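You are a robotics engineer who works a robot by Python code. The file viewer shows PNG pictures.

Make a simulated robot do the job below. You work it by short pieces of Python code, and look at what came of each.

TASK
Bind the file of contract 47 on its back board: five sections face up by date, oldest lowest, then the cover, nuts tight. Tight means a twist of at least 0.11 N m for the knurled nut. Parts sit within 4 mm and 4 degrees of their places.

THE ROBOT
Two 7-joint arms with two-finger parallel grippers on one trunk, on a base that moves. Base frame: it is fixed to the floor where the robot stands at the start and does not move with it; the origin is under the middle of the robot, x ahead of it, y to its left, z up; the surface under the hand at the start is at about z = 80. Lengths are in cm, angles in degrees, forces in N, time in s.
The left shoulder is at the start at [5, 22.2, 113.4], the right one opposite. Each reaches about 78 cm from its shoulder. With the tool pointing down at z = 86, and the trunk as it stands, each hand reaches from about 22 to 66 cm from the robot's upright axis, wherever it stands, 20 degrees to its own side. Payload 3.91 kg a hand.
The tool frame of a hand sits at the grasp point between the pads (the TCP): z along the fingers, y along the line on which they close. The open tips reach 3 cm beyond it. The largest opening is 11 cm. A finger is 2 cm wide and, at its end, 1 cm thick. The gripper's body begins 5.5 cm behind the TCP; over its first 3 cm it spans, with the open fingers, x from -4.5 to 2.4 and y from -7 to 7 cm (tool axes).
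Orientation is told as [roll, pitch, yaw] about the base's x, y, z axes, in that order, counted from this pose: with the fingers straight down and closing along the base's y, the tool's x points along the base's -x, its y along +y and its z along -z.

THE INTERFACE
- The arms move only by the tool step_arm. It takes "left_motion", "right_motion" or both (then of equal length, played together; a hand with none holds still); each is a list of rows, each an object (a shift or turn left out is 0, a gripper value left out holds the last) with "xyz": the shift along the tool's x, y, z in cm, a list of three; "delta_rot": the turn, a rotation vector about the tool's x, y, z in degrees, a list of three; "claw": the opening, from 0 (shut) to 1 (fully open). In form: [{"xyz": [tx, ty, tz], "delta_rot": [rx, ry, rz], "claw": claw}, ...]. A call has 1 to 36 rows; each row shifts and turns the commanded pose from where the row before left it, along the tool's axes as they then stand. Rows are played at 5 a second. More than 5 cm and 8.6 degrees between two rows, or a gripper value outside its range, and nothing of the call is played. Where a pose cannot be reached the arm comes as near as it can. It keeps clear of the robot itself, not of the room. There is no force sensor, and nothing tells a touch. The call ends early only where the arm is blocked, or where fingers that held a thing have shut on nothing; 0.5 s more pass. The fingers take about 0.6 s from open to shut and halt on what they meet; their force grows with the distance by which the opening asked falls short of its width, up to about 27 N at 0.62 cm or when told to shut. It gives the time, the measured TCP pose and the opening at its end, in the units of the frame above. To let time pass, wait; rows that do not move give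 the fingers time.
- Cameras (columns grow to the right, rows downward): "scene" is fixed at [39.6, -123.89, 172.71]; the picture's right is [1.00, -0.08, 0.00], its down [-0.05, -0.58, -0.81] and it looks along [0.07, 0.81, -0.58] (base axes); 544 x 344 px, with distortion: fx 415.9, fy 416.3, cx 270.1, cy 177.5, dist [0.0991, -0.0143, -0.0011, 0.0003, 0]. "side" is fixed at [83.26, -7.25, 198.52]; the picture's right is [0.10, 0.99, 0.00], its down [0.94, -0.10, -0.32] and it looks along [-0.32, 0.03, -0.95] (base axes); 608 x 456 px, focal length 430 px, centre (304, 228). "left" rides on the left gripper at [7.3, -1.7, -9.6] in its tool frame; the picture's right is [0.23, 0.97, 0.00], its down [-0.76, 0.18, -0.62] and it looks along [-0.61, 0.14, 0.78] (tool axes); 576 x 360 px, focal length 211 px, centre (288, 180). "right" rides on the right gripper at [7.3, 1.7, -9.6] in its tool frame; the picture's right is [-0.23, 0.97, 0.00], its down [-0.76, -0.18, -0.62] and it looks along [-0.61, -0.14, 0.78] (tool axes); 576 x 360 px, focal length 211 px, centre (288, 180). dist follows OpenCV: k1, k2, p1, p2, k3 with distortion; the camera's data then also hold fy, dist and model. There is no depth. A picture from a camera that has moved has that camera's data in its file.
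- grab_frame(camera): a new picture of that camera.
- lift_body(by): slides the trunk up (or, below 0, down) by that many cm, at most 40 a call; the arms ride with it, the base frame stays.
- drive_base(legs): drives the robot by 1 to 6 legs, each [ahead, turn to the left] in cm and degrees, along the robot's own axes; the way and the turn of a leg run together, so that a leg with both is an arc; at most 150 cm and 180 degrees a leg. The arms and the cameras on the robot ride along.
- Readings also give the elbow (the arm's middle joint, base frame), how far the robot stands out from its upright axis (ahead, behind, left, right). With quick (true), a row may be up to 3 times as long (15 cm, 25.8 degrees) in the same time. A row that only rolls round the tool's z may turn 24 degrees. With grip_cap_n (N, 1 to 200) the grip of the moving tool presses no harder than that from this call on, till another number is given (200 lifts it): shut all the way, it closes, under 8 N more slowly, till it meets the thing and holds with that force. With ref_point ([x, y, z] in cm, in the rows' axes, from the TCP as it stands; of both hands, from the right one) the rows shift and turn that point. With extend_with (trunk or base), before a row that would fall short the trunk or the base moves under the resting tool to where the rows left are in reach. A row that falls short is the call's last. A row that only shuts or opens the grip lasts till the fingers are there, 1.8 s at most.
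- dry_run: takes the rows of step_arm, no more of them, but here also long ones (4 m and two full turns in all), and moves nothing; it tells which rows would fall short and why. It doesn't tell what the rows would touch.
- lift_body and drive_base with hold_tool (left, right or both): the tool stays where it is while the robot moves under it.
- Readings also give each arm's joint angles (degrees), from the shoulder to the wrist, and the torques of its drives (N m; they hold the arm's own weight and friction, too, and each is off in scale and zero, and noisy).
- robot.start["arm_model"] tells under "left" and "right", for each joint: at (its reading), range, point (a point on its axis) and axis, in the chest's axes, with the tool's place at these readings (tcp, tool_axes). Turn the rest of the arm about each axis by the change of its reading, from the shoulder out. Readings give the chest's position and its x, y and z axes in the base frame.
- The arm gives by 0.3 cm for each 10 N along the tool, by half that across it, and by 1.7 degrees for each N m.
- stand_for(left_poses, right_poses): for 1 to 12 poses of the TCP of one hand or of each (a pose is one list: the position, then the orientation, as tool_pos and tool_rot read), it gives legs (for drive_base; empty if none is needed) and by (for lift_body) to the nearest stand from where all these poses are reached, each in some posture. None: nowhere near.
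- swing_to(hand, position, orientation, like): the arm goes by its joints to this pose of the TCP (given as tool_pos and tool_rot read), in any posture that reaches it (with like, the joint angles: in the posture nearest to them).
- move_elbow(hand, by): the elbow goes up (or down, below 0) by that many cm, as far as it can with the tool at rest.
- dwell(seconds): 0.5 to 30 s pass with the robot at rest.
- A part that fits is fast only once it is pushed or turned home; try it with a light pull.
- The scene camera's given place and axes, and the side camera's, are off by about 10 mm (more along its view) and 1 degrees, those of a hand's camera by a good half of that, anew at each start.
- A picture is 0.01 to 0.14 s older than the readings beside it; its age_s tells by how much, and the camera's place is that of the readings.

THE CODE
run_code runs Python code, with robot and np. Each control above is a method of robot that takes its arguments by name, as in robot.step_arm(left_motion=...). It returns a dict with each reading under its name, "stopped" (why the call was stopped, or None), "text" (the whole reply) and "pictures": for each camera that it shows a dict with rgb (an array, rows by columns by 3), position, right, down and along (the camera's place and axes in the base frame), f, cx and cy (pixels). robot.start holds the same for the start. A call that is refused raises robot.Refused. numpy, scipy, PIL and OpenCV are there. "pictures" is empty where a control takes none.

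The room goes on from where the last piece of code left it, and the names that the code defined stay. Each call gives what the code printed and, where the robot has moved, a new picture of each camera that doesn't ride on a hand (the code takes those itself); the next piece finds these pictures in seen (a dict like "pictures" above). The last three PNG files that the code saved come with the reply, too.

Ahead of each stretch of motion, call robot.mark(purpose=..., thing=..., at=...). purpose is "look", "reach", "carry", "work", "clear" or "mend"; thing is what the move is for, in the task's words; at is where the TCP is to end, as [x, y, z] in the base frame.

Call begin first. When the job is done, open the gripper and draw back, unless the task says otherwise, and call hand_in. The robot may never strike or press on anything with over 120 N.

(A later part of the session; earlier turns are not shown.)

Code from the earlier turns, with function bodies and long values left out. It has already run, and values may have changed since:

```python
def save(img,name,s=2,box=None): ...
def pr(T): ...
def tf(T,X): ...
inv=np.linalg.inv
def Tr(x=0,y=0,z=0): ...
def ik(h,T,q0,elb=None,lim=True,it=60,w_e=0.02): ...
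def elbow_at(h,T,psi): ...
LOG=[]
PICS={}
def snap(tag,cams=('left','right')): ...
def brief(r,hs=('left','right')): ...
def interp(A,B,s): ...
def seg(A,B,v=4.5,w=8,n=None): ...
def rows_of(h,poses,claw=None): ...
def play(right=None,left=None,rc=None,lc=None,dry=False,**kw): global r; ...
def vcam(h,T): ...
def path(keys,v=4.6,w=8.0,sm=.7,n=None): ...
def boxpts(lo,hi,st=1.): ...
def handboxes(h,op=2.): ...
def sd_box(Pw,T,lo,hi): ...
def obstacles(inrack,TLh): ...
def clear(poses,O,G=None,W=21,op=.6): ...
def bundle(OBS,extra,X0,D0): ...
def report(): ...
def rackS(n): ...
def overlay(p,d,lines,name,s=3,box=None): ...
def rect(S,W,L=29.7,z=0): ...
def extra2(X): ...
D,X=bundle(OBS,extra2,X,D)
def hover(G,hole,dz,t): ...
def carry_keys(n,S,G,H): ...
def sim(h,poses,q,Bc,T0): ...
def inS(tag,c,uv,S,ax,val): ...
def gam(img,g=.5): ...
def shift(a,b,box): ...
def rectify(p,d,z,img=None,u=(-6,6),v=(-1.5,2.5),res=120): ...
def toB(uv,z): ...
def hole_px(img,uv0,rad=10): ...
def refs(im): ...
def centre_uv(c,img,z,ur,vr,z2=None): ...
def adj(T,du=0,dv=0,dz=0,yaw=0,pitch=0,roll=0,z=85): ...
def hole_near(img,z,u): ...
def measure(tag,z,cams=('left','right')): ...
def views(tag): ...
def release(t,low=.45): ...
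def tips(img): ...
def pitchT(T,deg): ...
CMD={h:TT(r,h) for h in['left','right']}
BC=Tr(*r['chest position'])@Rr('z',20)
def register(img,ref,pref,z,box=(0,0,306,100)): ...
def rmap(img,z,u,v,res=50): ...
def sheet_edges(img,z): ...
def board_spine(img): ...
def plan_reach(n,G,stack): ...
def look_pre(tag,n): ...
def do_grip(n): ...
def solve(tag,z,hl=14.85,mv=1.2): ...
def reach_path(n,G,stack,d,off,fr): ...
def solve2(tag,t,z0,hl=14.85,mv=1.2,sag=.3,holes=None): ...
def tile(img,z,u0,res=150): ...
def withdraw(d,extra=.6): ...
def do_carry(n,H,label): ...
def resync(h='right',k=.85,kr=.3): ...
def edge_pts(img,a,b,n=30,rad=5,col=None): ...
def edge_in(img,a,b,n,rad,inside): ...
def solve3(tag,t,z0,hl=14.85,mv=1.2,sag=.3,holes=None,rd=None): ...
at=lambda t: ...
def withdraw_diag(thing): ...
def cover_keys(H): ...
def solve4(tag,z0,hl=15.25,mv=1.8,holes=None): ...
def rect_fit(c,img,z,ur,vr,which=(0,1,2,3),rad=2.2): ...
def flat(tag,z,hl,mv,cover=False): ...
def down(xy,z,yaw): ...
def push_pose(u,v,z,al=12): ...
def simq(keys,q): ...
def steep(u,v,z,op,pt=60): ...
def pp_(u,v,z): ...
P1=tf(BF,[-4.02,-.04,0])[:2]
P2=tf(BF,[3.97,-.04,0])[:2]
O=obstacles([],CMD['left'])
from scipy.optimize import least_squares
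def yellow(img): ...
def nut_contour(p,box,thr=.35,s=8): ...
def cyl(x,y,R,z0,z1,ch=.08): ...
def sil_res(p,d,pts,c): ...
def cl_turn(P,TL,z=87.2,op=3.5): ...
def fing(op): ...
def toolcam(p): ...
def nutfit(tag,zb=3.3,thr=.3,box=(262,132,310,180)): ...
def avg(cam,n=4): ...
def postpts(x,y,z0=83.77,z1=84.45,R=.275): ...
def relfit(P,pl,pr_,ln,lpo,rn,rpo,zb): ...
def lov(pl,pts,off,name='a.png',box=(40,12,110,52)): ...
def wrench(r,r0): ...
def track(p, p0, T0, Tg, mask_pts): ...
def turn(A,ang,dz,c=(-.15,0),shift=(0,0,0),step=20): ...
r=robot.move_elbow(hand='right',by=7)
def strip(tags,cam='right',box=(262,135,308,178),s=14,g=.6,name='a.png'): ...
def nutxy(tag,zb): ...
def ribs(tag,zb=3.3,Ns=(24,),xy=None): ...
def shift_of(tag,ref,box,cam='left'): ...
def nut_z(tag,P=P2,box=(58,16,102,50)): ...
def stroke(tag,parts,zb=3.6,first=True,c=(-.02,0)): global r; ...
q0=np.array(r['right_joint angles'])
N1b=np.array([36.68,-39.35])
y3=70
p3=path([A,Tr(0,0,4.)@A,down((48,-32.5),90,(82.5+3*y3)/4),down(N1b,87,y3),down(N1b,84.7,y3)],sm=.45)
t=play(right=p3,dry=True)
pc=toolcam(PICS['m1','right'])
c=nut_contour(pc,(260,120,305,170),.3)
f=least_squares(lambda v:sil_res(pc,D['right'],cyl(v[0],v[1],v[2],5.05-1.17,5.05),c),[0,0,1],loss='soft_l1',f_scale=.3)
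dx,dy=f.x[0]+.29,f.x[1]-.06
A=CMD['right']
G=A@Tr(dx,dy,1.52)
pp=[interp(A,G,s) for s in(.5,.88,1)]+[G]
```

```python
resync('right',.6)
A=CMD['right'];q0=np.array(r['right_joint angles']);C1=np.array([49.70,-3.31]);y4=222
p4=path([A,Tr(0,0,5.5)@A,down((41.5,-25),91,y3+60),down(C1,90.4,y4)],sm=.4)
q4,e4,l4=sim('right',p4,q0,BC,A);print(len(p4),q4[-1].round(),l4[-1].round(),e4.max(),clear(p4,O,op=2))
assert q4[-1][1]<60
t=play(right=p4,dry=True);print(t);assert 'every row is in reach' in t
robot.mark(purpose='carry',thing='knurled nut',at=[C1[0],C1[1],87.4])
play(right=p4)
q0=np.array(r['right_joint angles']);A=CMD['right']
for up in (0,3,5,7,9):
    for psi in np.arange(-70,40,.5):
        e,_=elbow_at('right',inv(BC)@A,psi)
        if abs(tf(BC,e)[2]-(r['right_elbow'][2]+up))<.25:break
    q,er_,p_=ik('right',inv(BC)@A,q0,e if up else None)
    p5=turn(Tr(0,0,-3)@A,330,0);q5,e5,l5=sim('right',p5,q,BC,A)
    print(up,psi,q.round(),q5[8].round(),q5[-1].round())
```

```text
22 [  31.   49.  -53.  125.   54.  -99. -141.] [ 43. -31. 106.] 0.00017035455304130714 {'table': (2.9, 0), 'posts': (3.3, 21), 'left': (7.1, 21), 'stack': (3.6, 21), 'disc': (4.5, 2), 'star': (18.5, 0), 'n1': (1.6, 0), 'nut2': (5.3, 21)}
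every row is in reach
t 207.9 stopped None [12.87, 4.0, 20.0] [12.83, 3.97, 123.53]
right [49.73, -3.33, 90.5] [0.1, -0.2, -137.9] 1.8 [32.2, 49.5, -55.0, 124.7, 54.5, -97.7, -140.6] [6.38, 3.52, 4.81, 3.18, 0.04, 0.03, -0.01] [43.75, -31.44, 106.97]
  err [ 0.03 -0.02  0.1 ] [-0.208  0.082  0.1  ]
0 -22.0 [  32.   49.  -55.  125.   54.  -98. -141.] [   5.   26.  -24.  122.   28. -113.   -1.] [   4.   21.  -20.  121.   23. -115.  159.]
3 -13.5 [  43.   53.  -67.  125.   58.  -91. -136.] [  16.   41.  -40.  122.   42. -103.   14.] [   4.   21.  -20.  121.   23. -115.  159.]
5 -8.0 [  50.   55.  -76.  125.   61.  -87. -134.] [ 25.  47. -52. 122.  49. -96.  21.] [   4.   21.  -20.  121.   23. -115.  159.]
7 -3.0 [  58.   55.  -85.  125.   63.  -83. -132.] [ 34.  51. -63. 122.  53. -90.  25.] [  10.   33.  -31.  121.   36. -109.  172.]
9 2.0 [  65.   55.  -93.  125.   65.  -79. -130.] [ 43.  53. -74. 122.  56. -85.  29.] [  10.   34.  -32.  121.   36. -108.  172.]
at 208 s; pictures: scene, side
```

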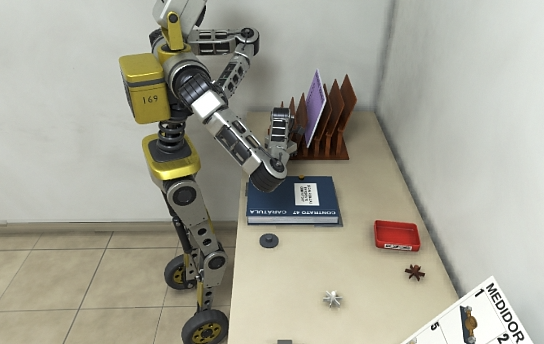

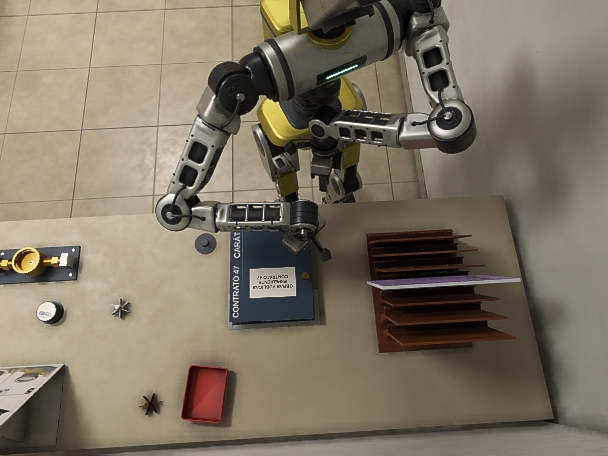

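```python
R0=[r]
r=robot.move_elbow(hand='right',by=6);LOG.append(r);brief(r,['right']);R1=[r]
for c in('left','right'):PICS['m3',c]=avg(c)
save(gam(PICS['m3','left']['rgb'],.5),'a.png',20,(85,8,165,48))
save(gam(PICS['m3','right']['rgb'],.6),'b.png',14,(255,115,320,180))
```

```text
t 208.9 stopped None [12.87, 4.0, 20.0] [12.83, 3.97, 123.53]
right [49.76, -3.37, 90.47] [0.1, -0.1, -138.1] 1.8 [52.4, 54.9, -78.5, 124.6, 61.4, -85.9, -133.2] [6.66, 2.98, 4.66, 2.32, 0.13, 0.04, -0.03] [47.44, -32.17, 112.3]
at 209 s; pictures: scene, side, a.png, b.png
```

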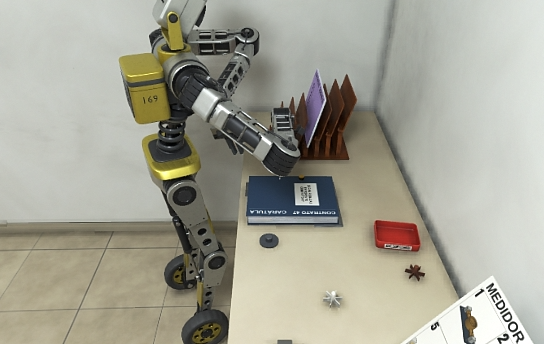

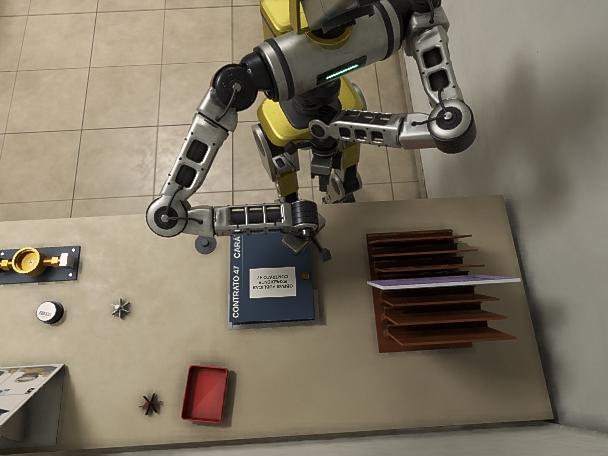

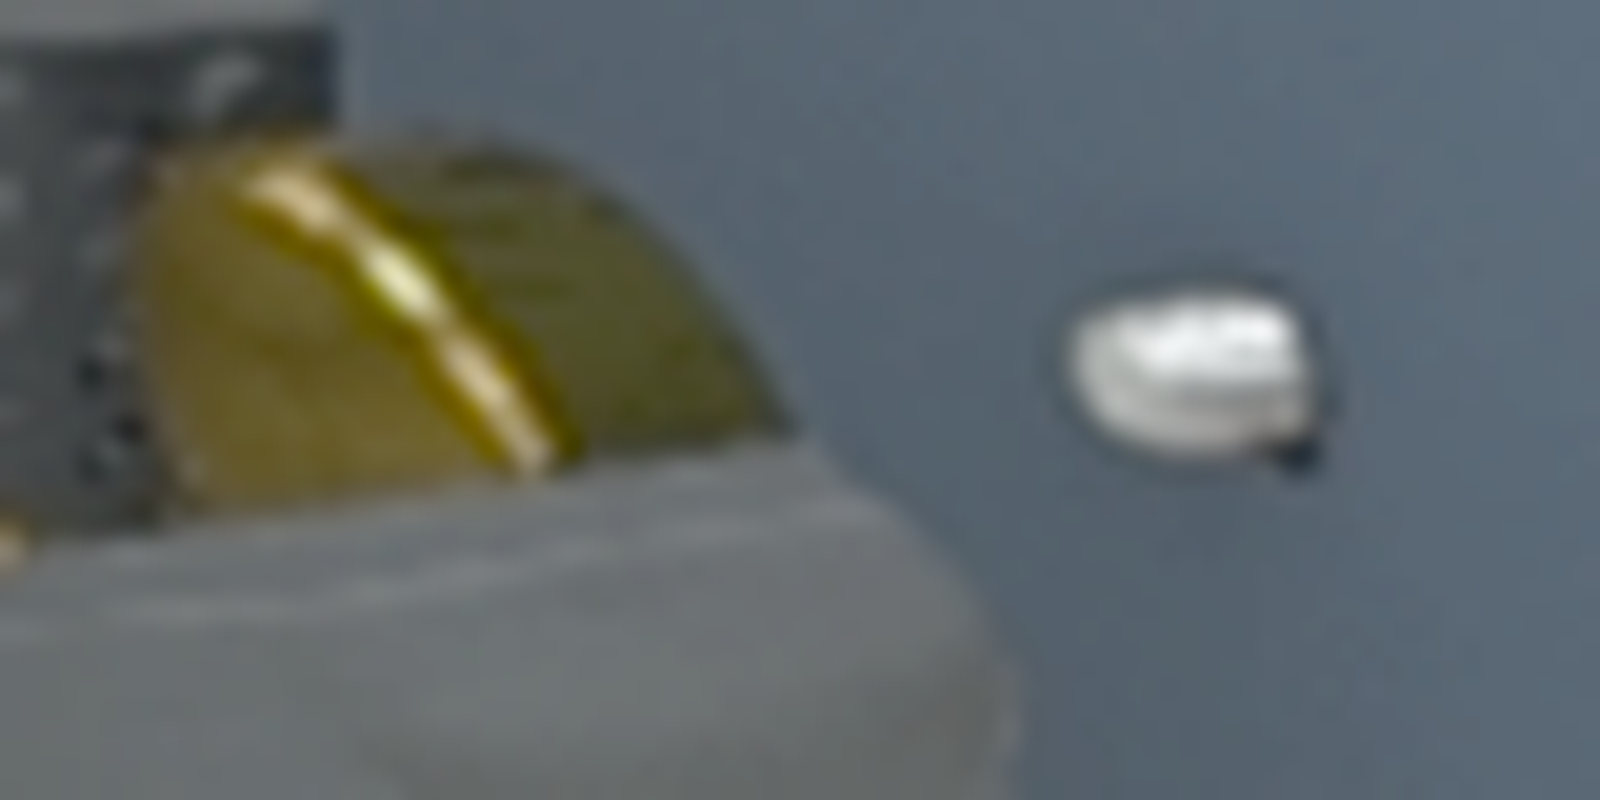

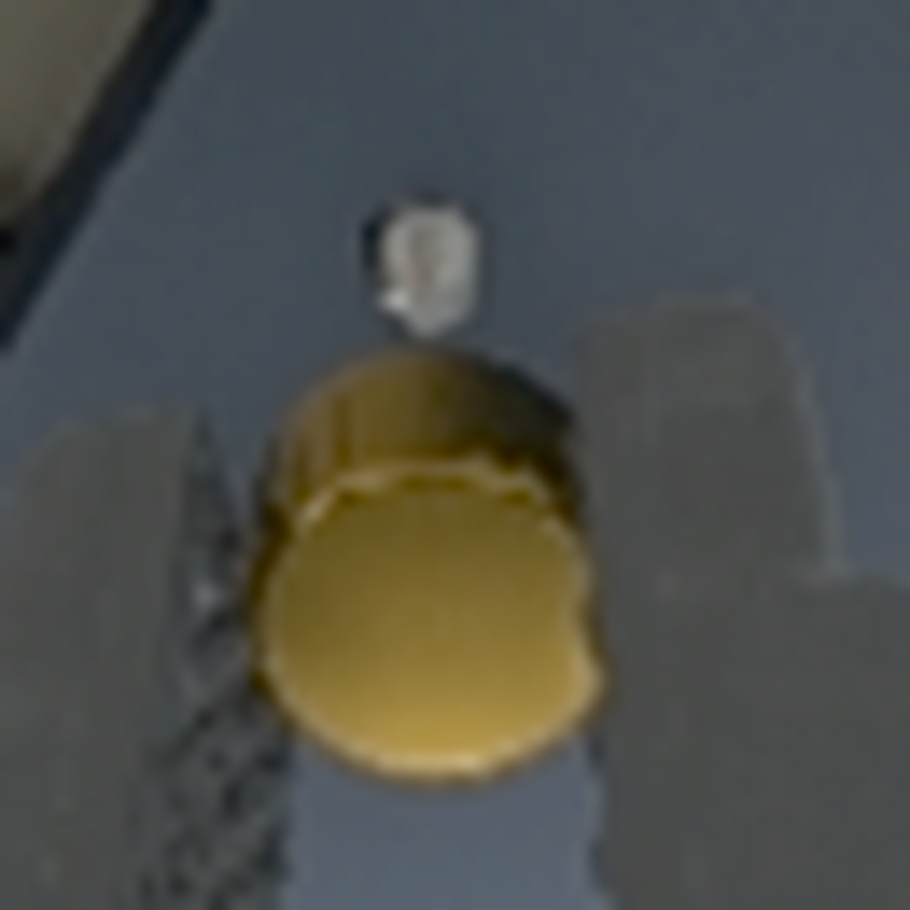

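```python
ln=np.array([(135,290),(145,210),(200,150),(280,135),(440,132),(540,155),(630,210),(720,305),(795,425),(142,380),(165,460),(190,510)])/20+[85,8]
lpo=np.array([(1072,355),(1090,315),(1160,292),(1240,288),(1290,310),(1312,400),(1280,435),(1190,457),(1110,425)])/20+[85,8]
rn=np.array([(430,350),(340,373),(280,435),(250,540),(246,610),(275,705),(345,762),(430,784),(520,766),(575,728),(510,368),(565,410)])/14+[255,115]
rpo=np.array([(430,203),(395,215),(380,260),(386,305),(428,336),(468,312),(479,260),(468,215)])/14+[255,115]
plm=dict(PICS['n4','left']);plm['rgb']=PICS['m3','left']['rgb']
f=relfit(P1,plm,PICS['m3','right'],ln,lpo,rn,rpo,87.)
print(f.x,np.std(f.fun),f.fun.round(1));F5=f.x.copy()
H=Tr(-F5[0],-F5[1],-2.9)@CMD['right']
print(play(right=[H]+turn(H,320,0,c=(0,0)),dry=True),clear(turn(H,360,0,c=(0,0)),O,op=3.1))
```

```text
[ 0.021 -0.026 86.937  2.344 -2.522 -1.221 -2.377] 0.6112309380099378 [-0.6 -0.8 -0.5  0.  -0.3 -0.6 -0.2 -0.   0.1 -0.1  0.3  0.4  1.3  0.9  0.5  0.7  1.6  0.9 -0.2  0.2  0.8 -0.1 -0.3 -0.8 -0.7 -1.  -0.6 -0.2  0.1  0.1 -0.1
 -0.3 -0.7  0.7  1.   0.9  0.7  0.6 -0.1 -0.1  0.5]
every row is in reach {'table': (4.8, 0), 'posts': (1.0, 4), 'left': (2.8, 10), 'stack': (0.7, 0), 'disc': (20.0, 5), 'star': (39.7, 5), 'n1': (30.4, 6), 'nut2': (4.1, 5)}
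at 209 s; pictures: scene, side
```

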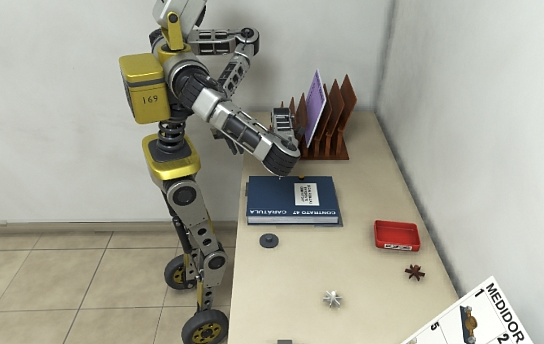

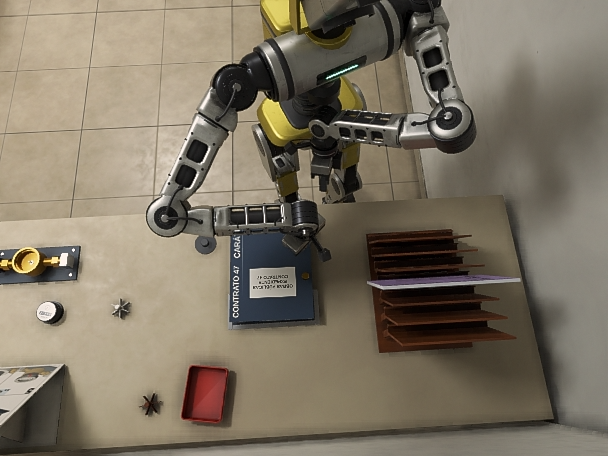

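```python
A=CMD['right'];G=Tr(-.04,.01,-2.96)@A
play(right=[interp(A,G,s) for s in(.25,.55,.76,.87,.95,1)])
print('force by hand',wrench(r,R0+R1))
for c in('left','right'):PICS['m4',c]=avg(c)
BX=(110,8,180,48)
lov(PICS['m4','left'],[cyl(*P1,1,84.07,85.27)[::2]],F5[3:5],box=BX)
strip(['m3','m4'],name='b.png')
```

```text
t 210.2 stopped None [12.87, 4.0, 20.0] [12.79, 3.93, 123.54]
right [49.66, -3.22, 87.52] [0.2, -0.2, -138.1] 1.8 [49.5, 53.4, -80.2, 121.2, 57.7, -82.9, -134.0] [7.04, 1.54, 4.23, 2.62, 0.18, 0.57, -0.14] [46.87, -31.36, 111.24]
  err [-0.    0.08  0.08] [-0.282  0.015 -0.1  ]
force by hand [-0.195  2.514 -2.823 -0.113]
at 210 s; pictures: scene, side, a.png, b.png
```

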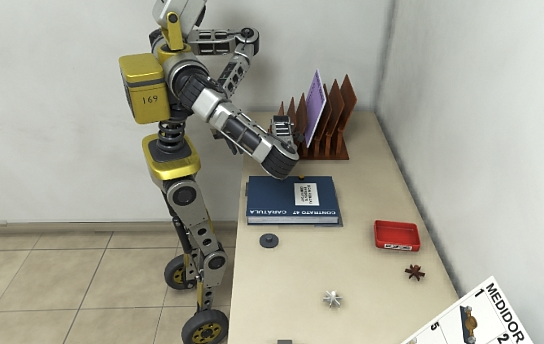

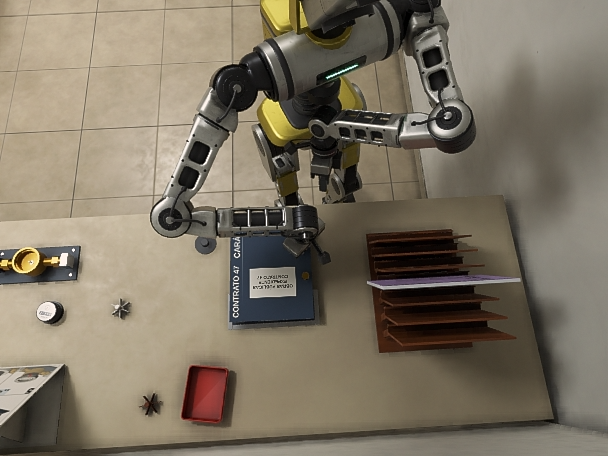

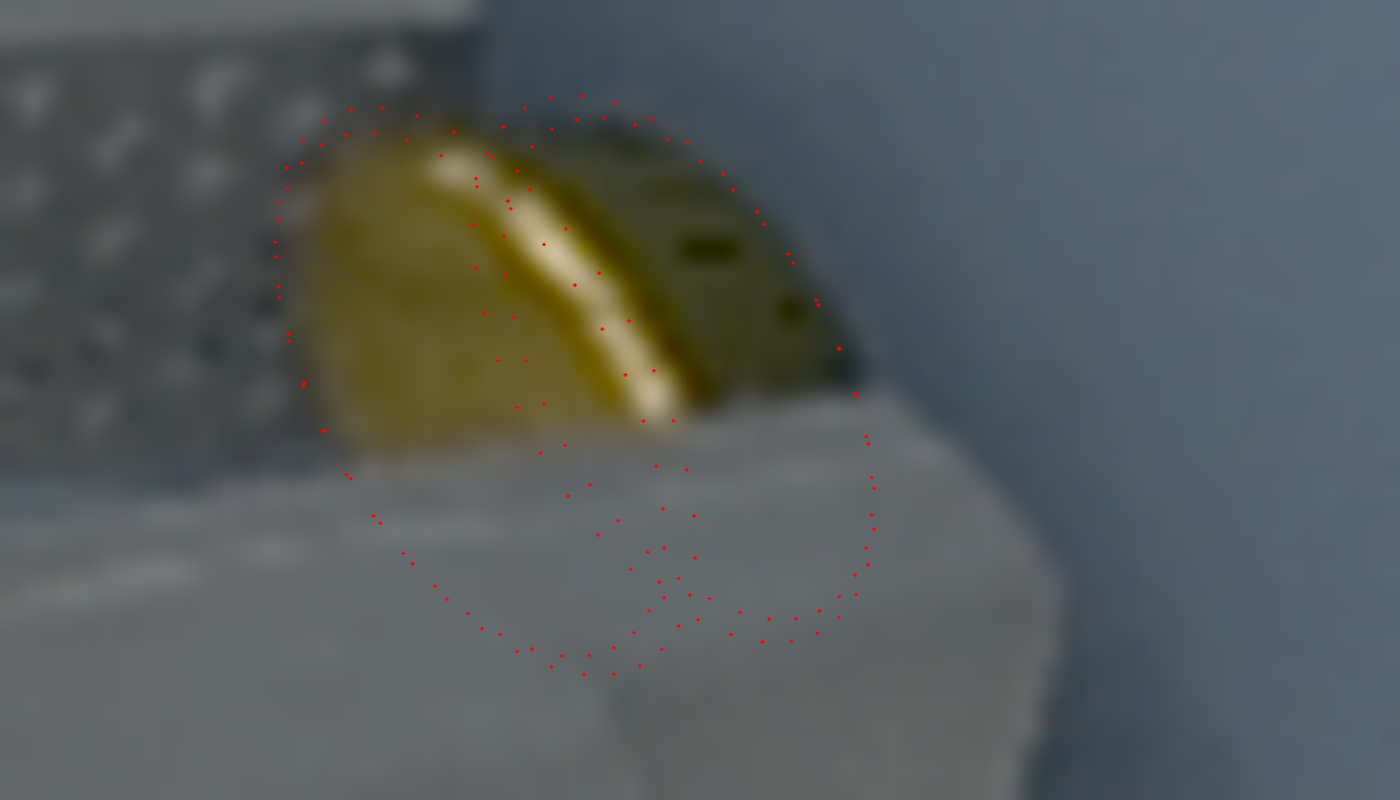

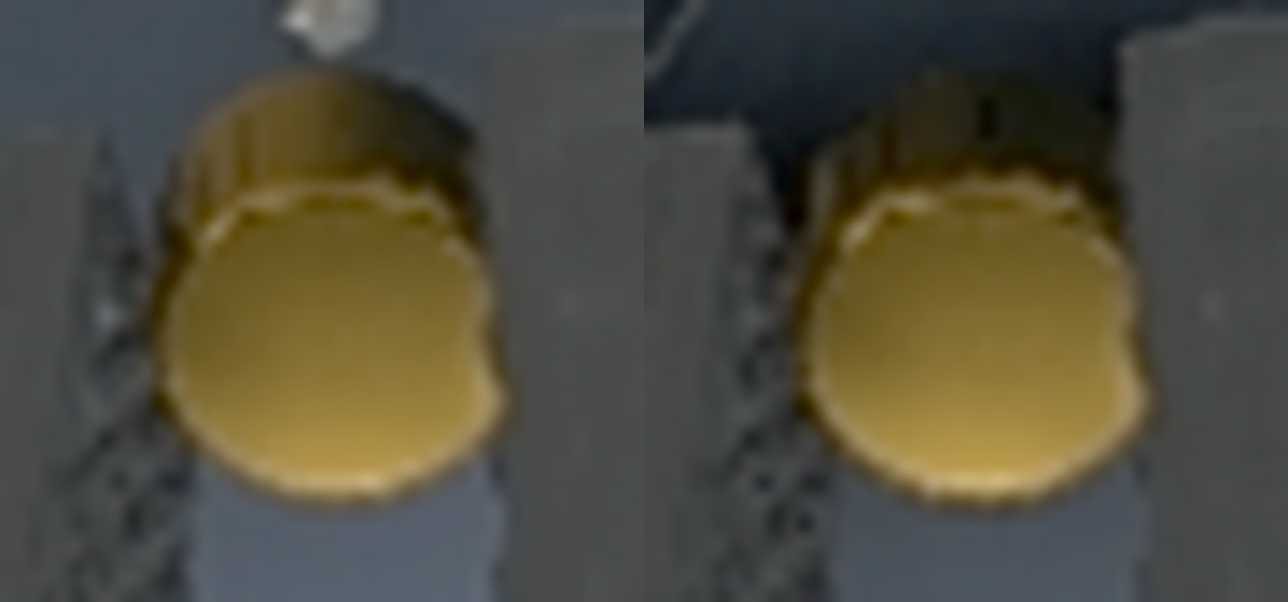

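```python
robot.mark(purpose='work',thing='knurled nut',at=[C1[0],C1[1],87.15])
pp=turn(CMD['right'],315,.08,c=(-.03,0),shift=(0,-.04,-.03),step=22)
play(right=pp)
print('force by hand',wrench(r,R0+R1),pr(CMD['right']))
for c in('left','right','side'):PICS['m5',c]=avg(c)
lov(PICS['m5','left'],[cyl(*P1,1,84.07,85.27)[::2]],F5[3:5],box=BX)
strip(['m4','m5'],name='b.png')
```

```text
t 214.0 stopped None [12.87, 4.0, 20.0] [12.8, 3.98, 123.55]
right [49.63, -3.19, 87.46] [-0.1, 0.3, -92.9] 1.8 [9.4, 32.8, -30.2, 121.4, 35.3, -108.7, 155.9] [3.59, 2.31, 2.75, 3.34, -0.05, -0.11, 0.01] [36.1, -27.4, 98.76]
  err [-0.009  0.14   0.13 ] [0.305 0.084 0.1  ]
force by hand [-1.004 -0.178 -2.504  0.002] (array([49.639, -3.33 , 87.33 ]), array([  0.,   0., -93.]))
at 214 s; pictures: scene, side, a.png, b.png
```

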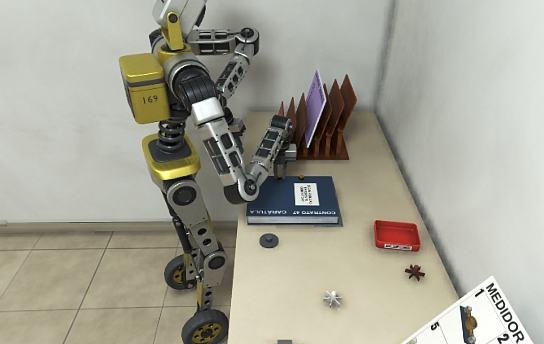

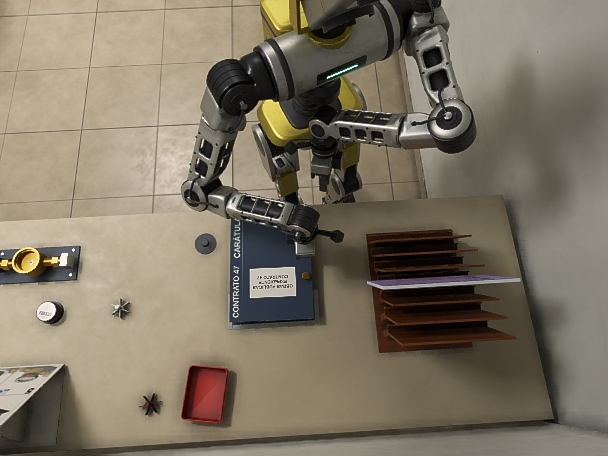

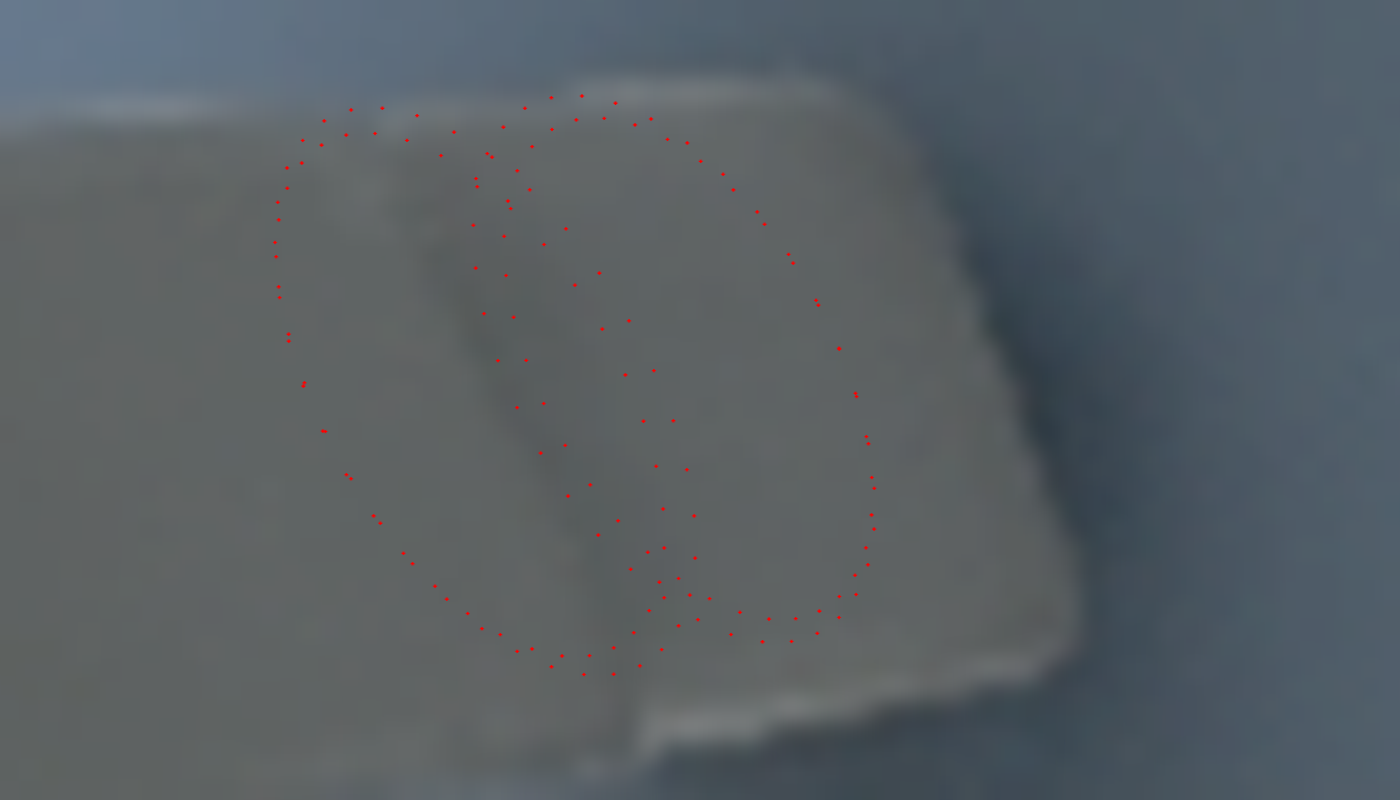

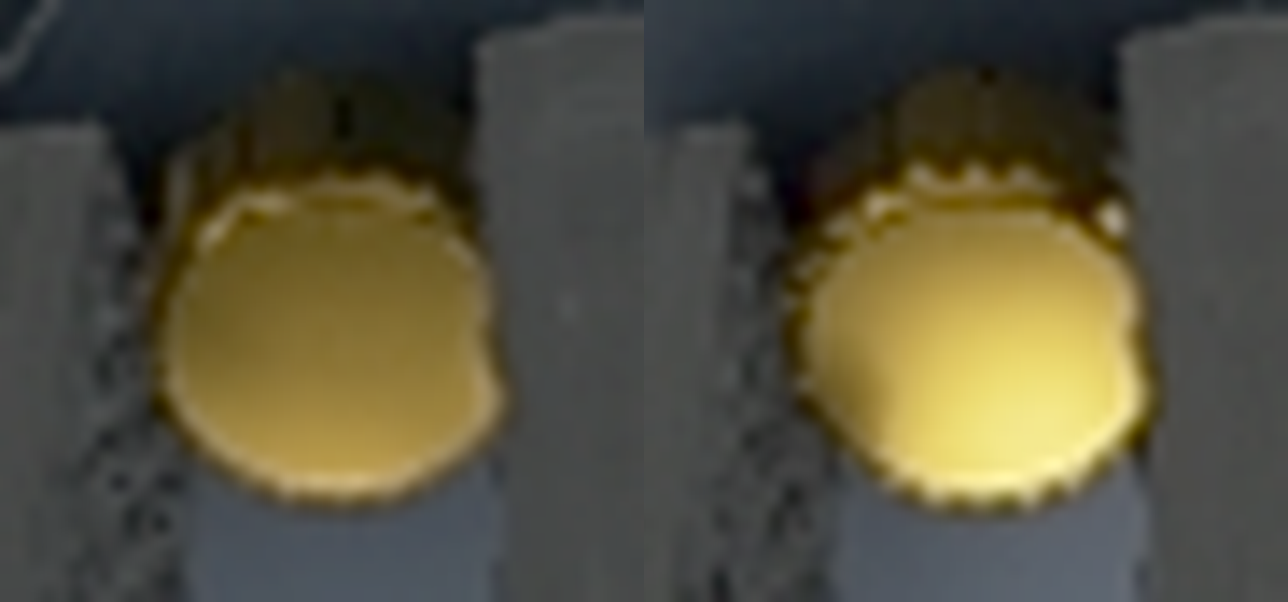

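```python
def cycle(tag,z,ang=340,back=340,C=(49.64,-3.35)):
    global r,R1
    A=CMD['right'];A2=A.copy();A2[:3,3]=[C[0],C[1],z]
    pp=[A]+turn(A2,-back,0,c=(0,0),step=23.5)
    play(right=pp,rc=[3.1/11]*len(pp));R1+=[r]
    for c in('left','right'):PICS[tag+'o',c]=avg(c,2)
    xy=nutxy(tag+'o',3.55);print('nut in hand',xy)
    assert abs(xy[0]+.42)<.25 and abs(xy[1]+.05)<.25
    A=CMD['right'];pp=[A]+turn(A,ang,ang/4200,c=(0,0),step=23)
    play(right=pp,rc=[0]*len(pp));w_=wrench(r,R0+R1);print('force by hand',w_)
    for c in('left','right','side'):PICS[tag,c]=avg(c,2)
    return w_
w_=cycle('m6',87.35)
if w_[3]<.14 and np.abs(w_[:3]).max()<6: w_=cycle('m7',87.28)
strip([t for t in('m6o','m6','m7') if (t,'right') in PICS],name='b.png')
```

```text
t 218.2 stopped None [12.87, 4.0, 20.0] [12.84, 3.99, 123.6]
right [49.51, -3.49, 87.12] [0.2, 0.1, -113.1] 3.12 [56.1, 54.2, -88.6, 121.5, 58.8, -78.6, -156.7] [7.02, 2.04, 4.52, 2.19, 0.04, 0.0, -0.09] [48.09, -31.14, 113.1]
  err [-0.13 -0.14 -0.23] [ 0.014 -0.223 -0.1  ]
nut in hand [-0.503 -0.035]
t 222.2 stopped None [12.87, 4.0, 20.0] [12.96, 3.98, 123.67]
right [49.64, -3.33, 87.2] [0.2, -0.2, -93.3] 1.74 [9.9, 33.4, -31.4, 121.0, 35.3, -108.1, 156.9] [4.13, 2.69, 3.2, 3.24, -0.01, -0.26, -0.03] [36.26, -27.69, 99.0]
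  err [ 0.     0.02  -0.069] [-0.211 -0.189 -0.3  ]
force by hand [-1.238 -0.882 -0.965 -0.011]
t 226.2 stopped None [12.87, 4.0, 20.0] [12.98, 3.97, 123.63]
right [49.5, -3.24, 87.04] [0.1, -0.2, -112.6] 3.04 [55.3, 53.8, -87.9, 121.1, 58.9, -79.1, -157.3] [6.75, 1.69, 4.81, 2.62, 0.15, 0.04, -0.02] [47.89, -31.07, 112.33]
  err [-0.14  0.11 -0.24] [-0.223 -0.015  0.4  ]
nut in hand [-0.557  0.037]
t 230.3 stopped None [12.88, 4.01, 20.0] [13.0, 3.99, 123.62]
right [49.43, -3.32, 87.0] [0.1, 0.3, -93.1] 1.79 [9.3, 33.6, -31.1, 121.3, 35.3, -107.5, 156.6] [3.62, 2.69, 3.11, 3.36, 0.07, -0.6, -0.03] [36.27, -27.92, 98.69]
  err [-0.21   0.03  -0.199] [ 0.294 -0.116 -0.1  ]
force by hand [-2.271 -2.135 -0.157 -0.019]
at 230 s; pictures: scene, side, b.png
```

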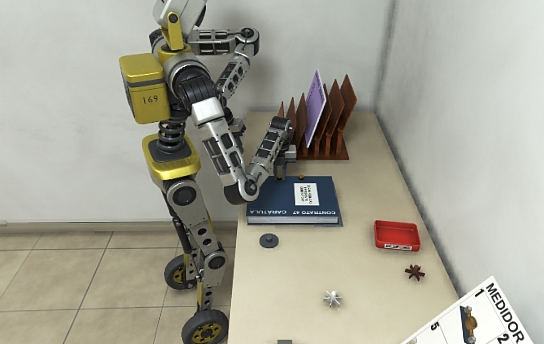

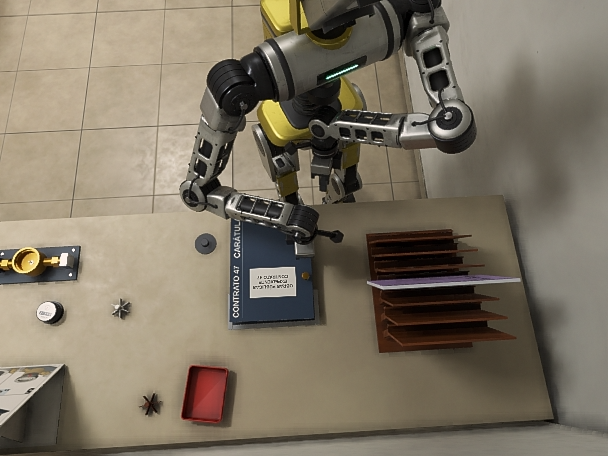

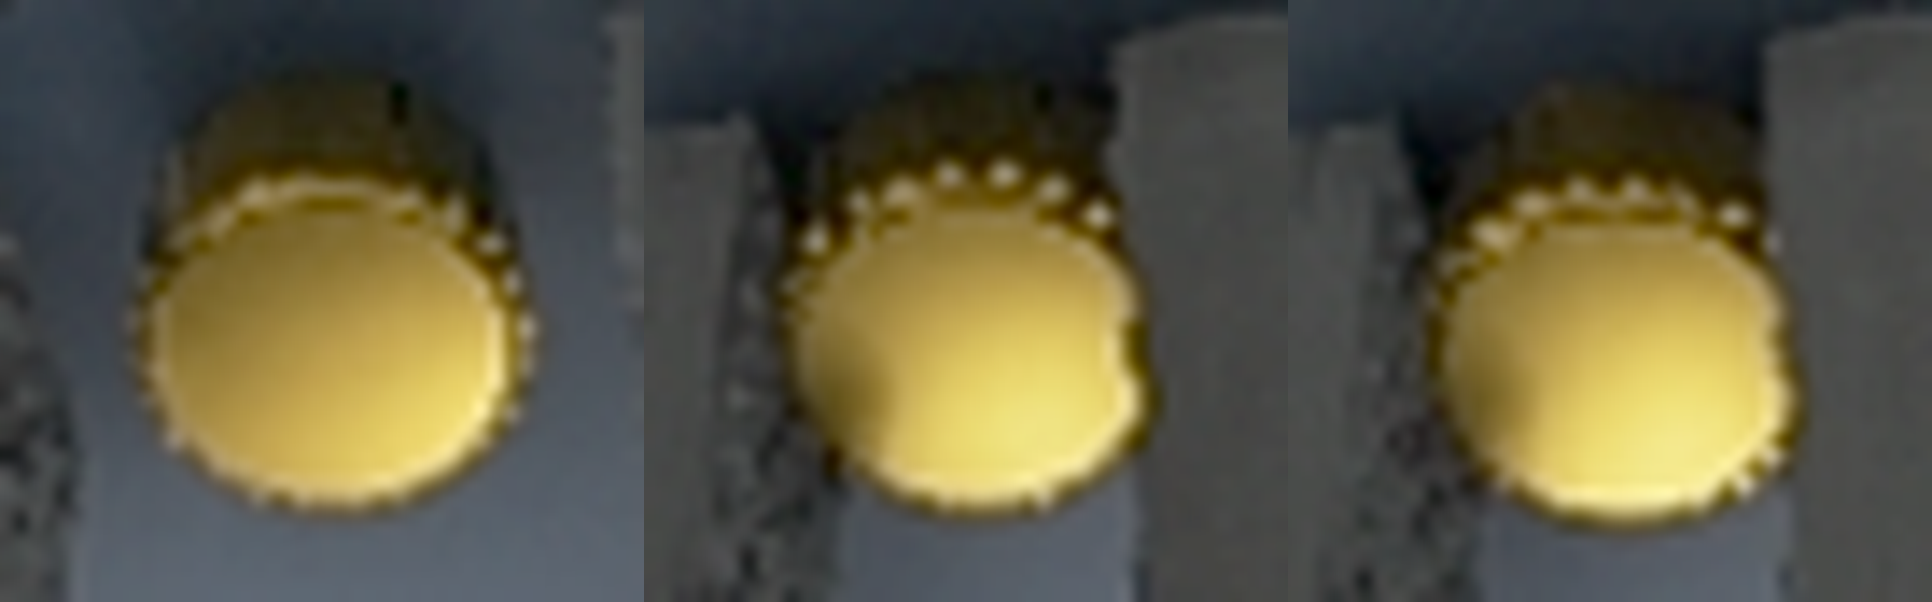

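```python
w_=cycle('m8',87.40,C=(49.69,-3.34))
strip(['m8o','m8'],name='b.png')
strip(['m6o','m7o','m8o'],'left',(115,8,170,46),10,.5,'a.png')
print(rect_fit('side',PICS['m8','side']['rgb'],83.77,(-15.45,15.1),(-20.45,1.75),(1,2)))
```

```text
Traceback (most recent call last):
  File "code134", line 1, in <module>
    w_=cycle('m8',87.40,C=(49.69,-3.34))
  File "code133", line 5, in cycle
    play(right=pp,rc=[3.1/11]*len(pp));R1+=[r]
    ~~~~^^^^^^^^^^^^^^^^^^^^^^^^^^^^^^
  File "code11", line 29, in play
    r=robot.step_arm(**a,**kw);LOG.append(r)
Refused: row 2 steps farther than a row can; nothing moved
at 230 s; pictures: scene, side
```

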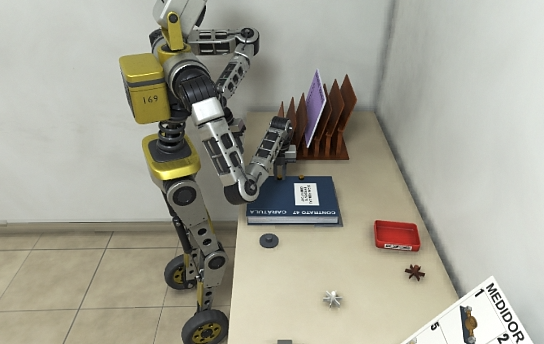

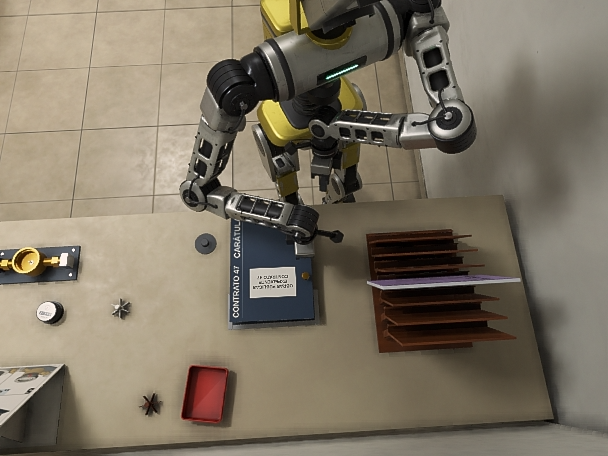

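```python
def rewind(tag,z,back,C):
    global r,R1
    A=CMD['right'];pp=turn(A,-back,0,c=(0,0),step=23.5);d=np.array([C[0],C[1],z])-A[:3,3]
    pp=[A]+[Tr(*(d*min(1,(i+1)/4)))@T for i,T in enumerate(pp)]
    play(right=pp,rc=[3.1/11]*len(pp));R1+=[r]
    for c in('left','right'):PICS[tag,c]=avg(c,2)
    xy=nutxy(tag,3.55);print('nut in hand',xy)
    assert abs(xy[0]+.42)<.25 and abs(xy[1]+.05)<.25
rewind('m8o',87.40,340,(49.69,-3.34))
tg=stroke('m8',(340,))
strip(['m8o']+tg,name='b.png')
strip(['m6o','m7o','m8o'],'left',(115,8,170,46),10,.5,'a.png')
print(rect_fit('side',PICS[tg[-1],'side']['rgb'],83.77,(-15.45,15.1),(-20.45,1.75),(1,2)))
```

```text
t 234.3 stopped None [12.87, 4.0, 20.0] [12.78, 4.01, 123.46]
right [49.6, -3.23, 87.21] [0.2, 0.2, -112.8] 3.07 [56.0, 54.1, -88.4, 121.3, 58.9, -78.5, -157.1] [7.44, 2.75, 4.64, 2.39, 0.16, 0.11, -0.05] [47.84, -31.19, 112.9]
  err [-0.09  0.11 -0.19] [ 0.106 -0.262  0.2  ]
nut in hand [-0.54  -0.075]
t 238.3 stopped None [12.87, 4.0, 20.0] [12.83, 3.97, 123.49]
right [49.57, -3.32, 87.22] [-0.2, 0.2, -93.1] 1.79 [10.0, 34.1, -31.6, 121.0, 36.3, -107.2, 157.1] [5.31, 4.5, 4.59, 3.69, -0.69, -0.7, 0.0] [36.43, -28.18, 99.06]
  err [-0.113  0.018 -0.104] [ 0.21   0.189 -0.1  ]
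force by hand [ 0.764 -4.331  3.307  0.007]
ribs [(0.57, -6.4), (7.68, -0.1)]
[ 15.255  -0.69  -20.497  -0.782]
at 238 s; pictures: scene, side, b.png, a.png
```

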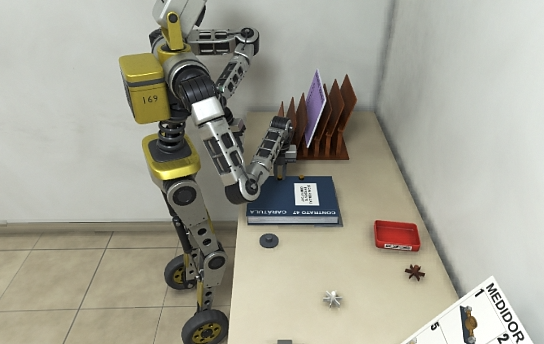

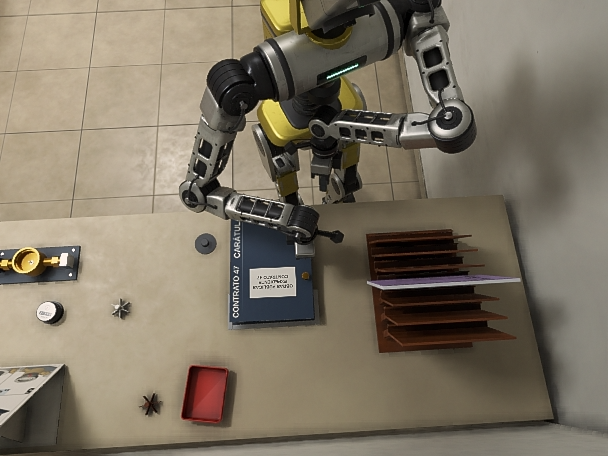

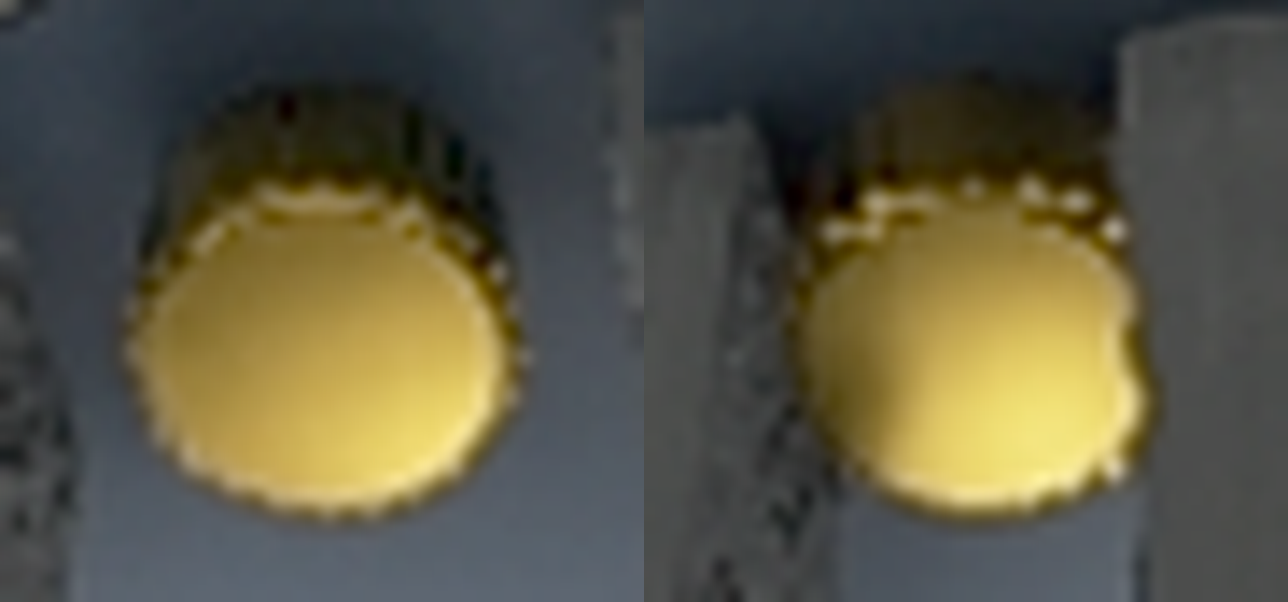

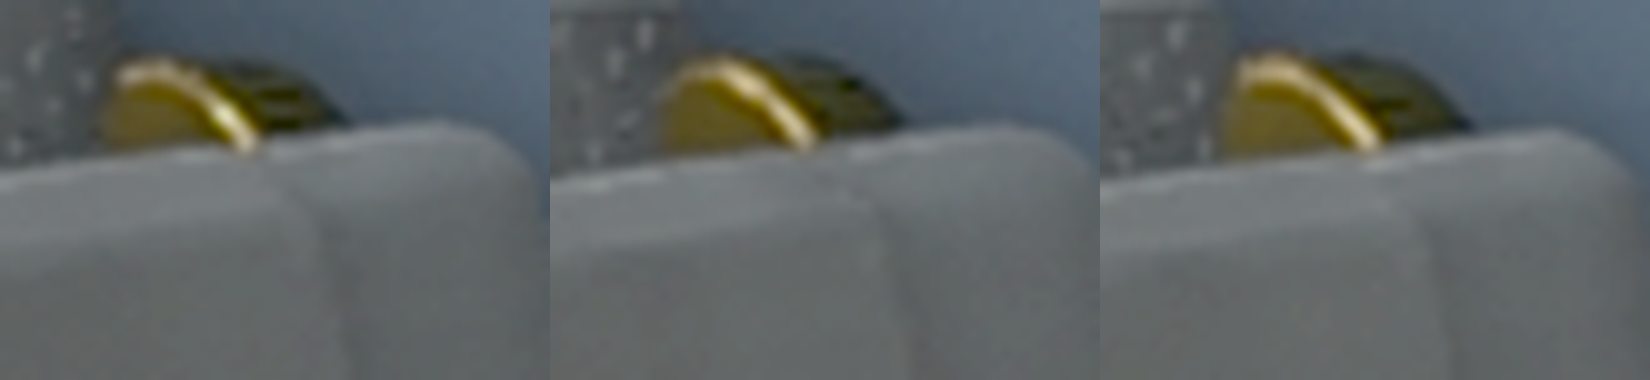

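```python
rewind('m9o',87.30,230,(49.68,-3.31))
tg=stroke('m9',(112.5,52.5,37.5,22.5),c=(0,0))
strip((['m9o']+tg)[-3:],name='b.png')
print(rect_fit('side',PICS[tg[-1],'side']['rgb'],83.77,(-15.45,15.1),(-20.45,1.75),(1,2)))
```

```text
t 241.3 stopped None [12.87, 4.0, 20.0] [12.86, 3.94, 123.49]
right [49.44, -3.24, 86.99] [0.2, -0.1, 137.4] 3.08 [43.2, 52.6, -74.1, 120.9, 55.1, -84.9, -51.4] [6.75, 2.27, 4.51, 2.97, -0.09, -0.12, -0.05] [45.79, -31.49, 109.8]
  err [-0.24  0.07 -0.31] [-0.079  0.209  0.4  ]
nut in hand [-0.422 -0.068]
t 243.8 stopped None [12.87, 4.0, 20.0] [12.85, 3.93, 123.53]
right [49.67, -3.31, 86.93] [-0.1, -0.1, 24.6] 1.75 [28.2, 48.3, -56.2, 120.7, 49.3, -93.3, 54.6] [6.05, 3.45, 4.21, 3.47, 0.06, -0.11, 0.02] [42.91, -31.33, 105.46]
  err [-0.01   0.    -0.345] [-0.049 -0.133  0.1  ]
force by hand [-0.623 -0.595  1.136  0.03 ]
ribs [(0.75, 5.2), (1.29, -1.6)]
t 245.0 stopped None [12.87, 4.0, 20.0] [12.85, 3.89, 123.49]
right [49.62, -3.33, 86.94] [-0.1, 0.1, -27.8] 1.83 [21.0, 44.2, -46.8, 120.8, 45.7, -98.6, 102.5] [4.93, 3.18, 4.18, 3.68, -0.11, -0.09, 0.07] [40.54, -30.53, 103.35]
  err [-0.066 -0.026 -0.31 ] [-0.042  0.135  0.2  ]
force by hand [-0.289 -0.524  0.693  0.073]
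ribs [(1.95, 1.2), (1.34, -2.9)]
t 246.0 stopped None [12.87, 4.0, 20.0] [12.85, 3.89, 123.48]
right [49.66, -3.31, 87.08] [-0.2, 0.2, -64.9] 1.8 [14.7, 39.4, -38.4, 120.8, 41.2, -103.2, 134.3] [5.51, 2.53, 4.06, 3.82, -0.07, -0.03, 0.19] [38.56, -29.15, 101.22]
  err [-0.029 -0.011 -0.153] [0.098 0.265 0.6  ]
force by hand [-0.568 -0.055  1.51   0.198]
ribs [(0.62, 5.1), (3.34, -4.4)]
[ 15.266  -0.617 -20.482  -0.315]
at 246 s; pictures: scene, side, b.png
```

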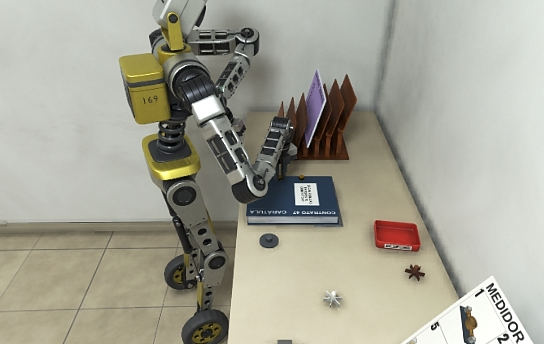

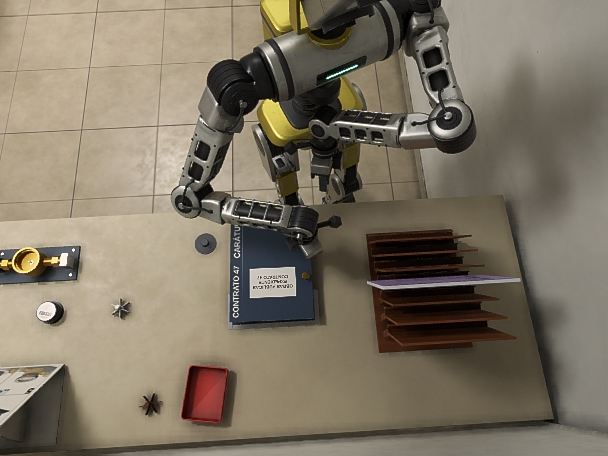

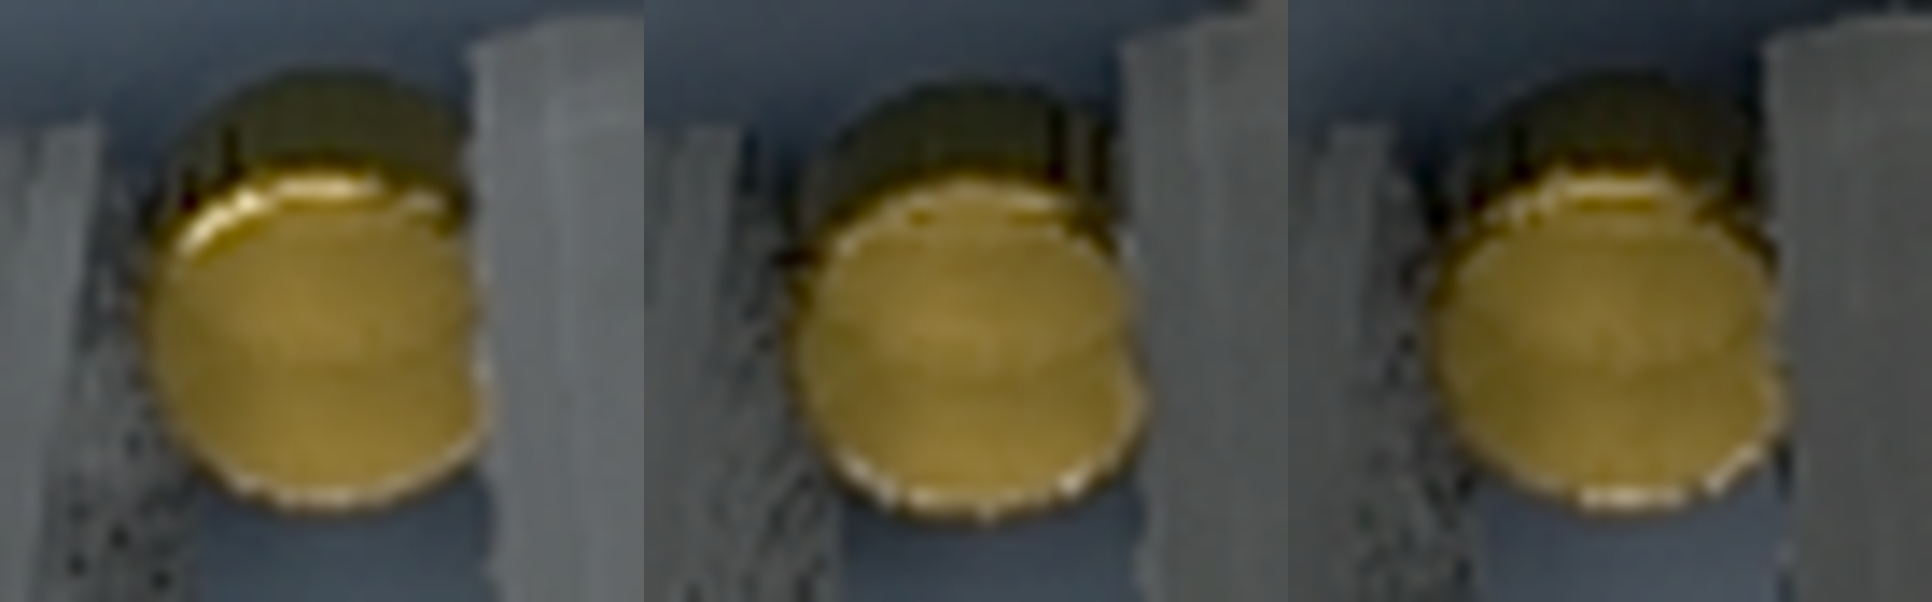

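```python
tg2=stroke('ma',(7.5,),first=False,c=(0,0))
strip(tg[-1:]+tg2,s=20,g=.45,name='b.png')
```

```text
t 246.6 stopped None [12.87, 4.0, 20.0] [12.92, 3.95, 123.75]
right [49.56, -3.24, 87.08] [-0.1, 0.3, -72.5] 1.81 [14.0, 38.6, -37.6, 120.7, 40.4, -103.6, 141.2] [4.74, 2.43, 3.11, 3.19, 0.0, -0.02, 0.17] [38.37, -29.16, 100.37]
  err [-0.135  0.058 -0.133] [0.257 0.184 0.5  ]
force by hand [-0.911  0.155 -1.909  0.173]
ribs [(1.15, -0.5), (1.08, 5.8)]
at 247 s; pictures: scene, side, b.png
```

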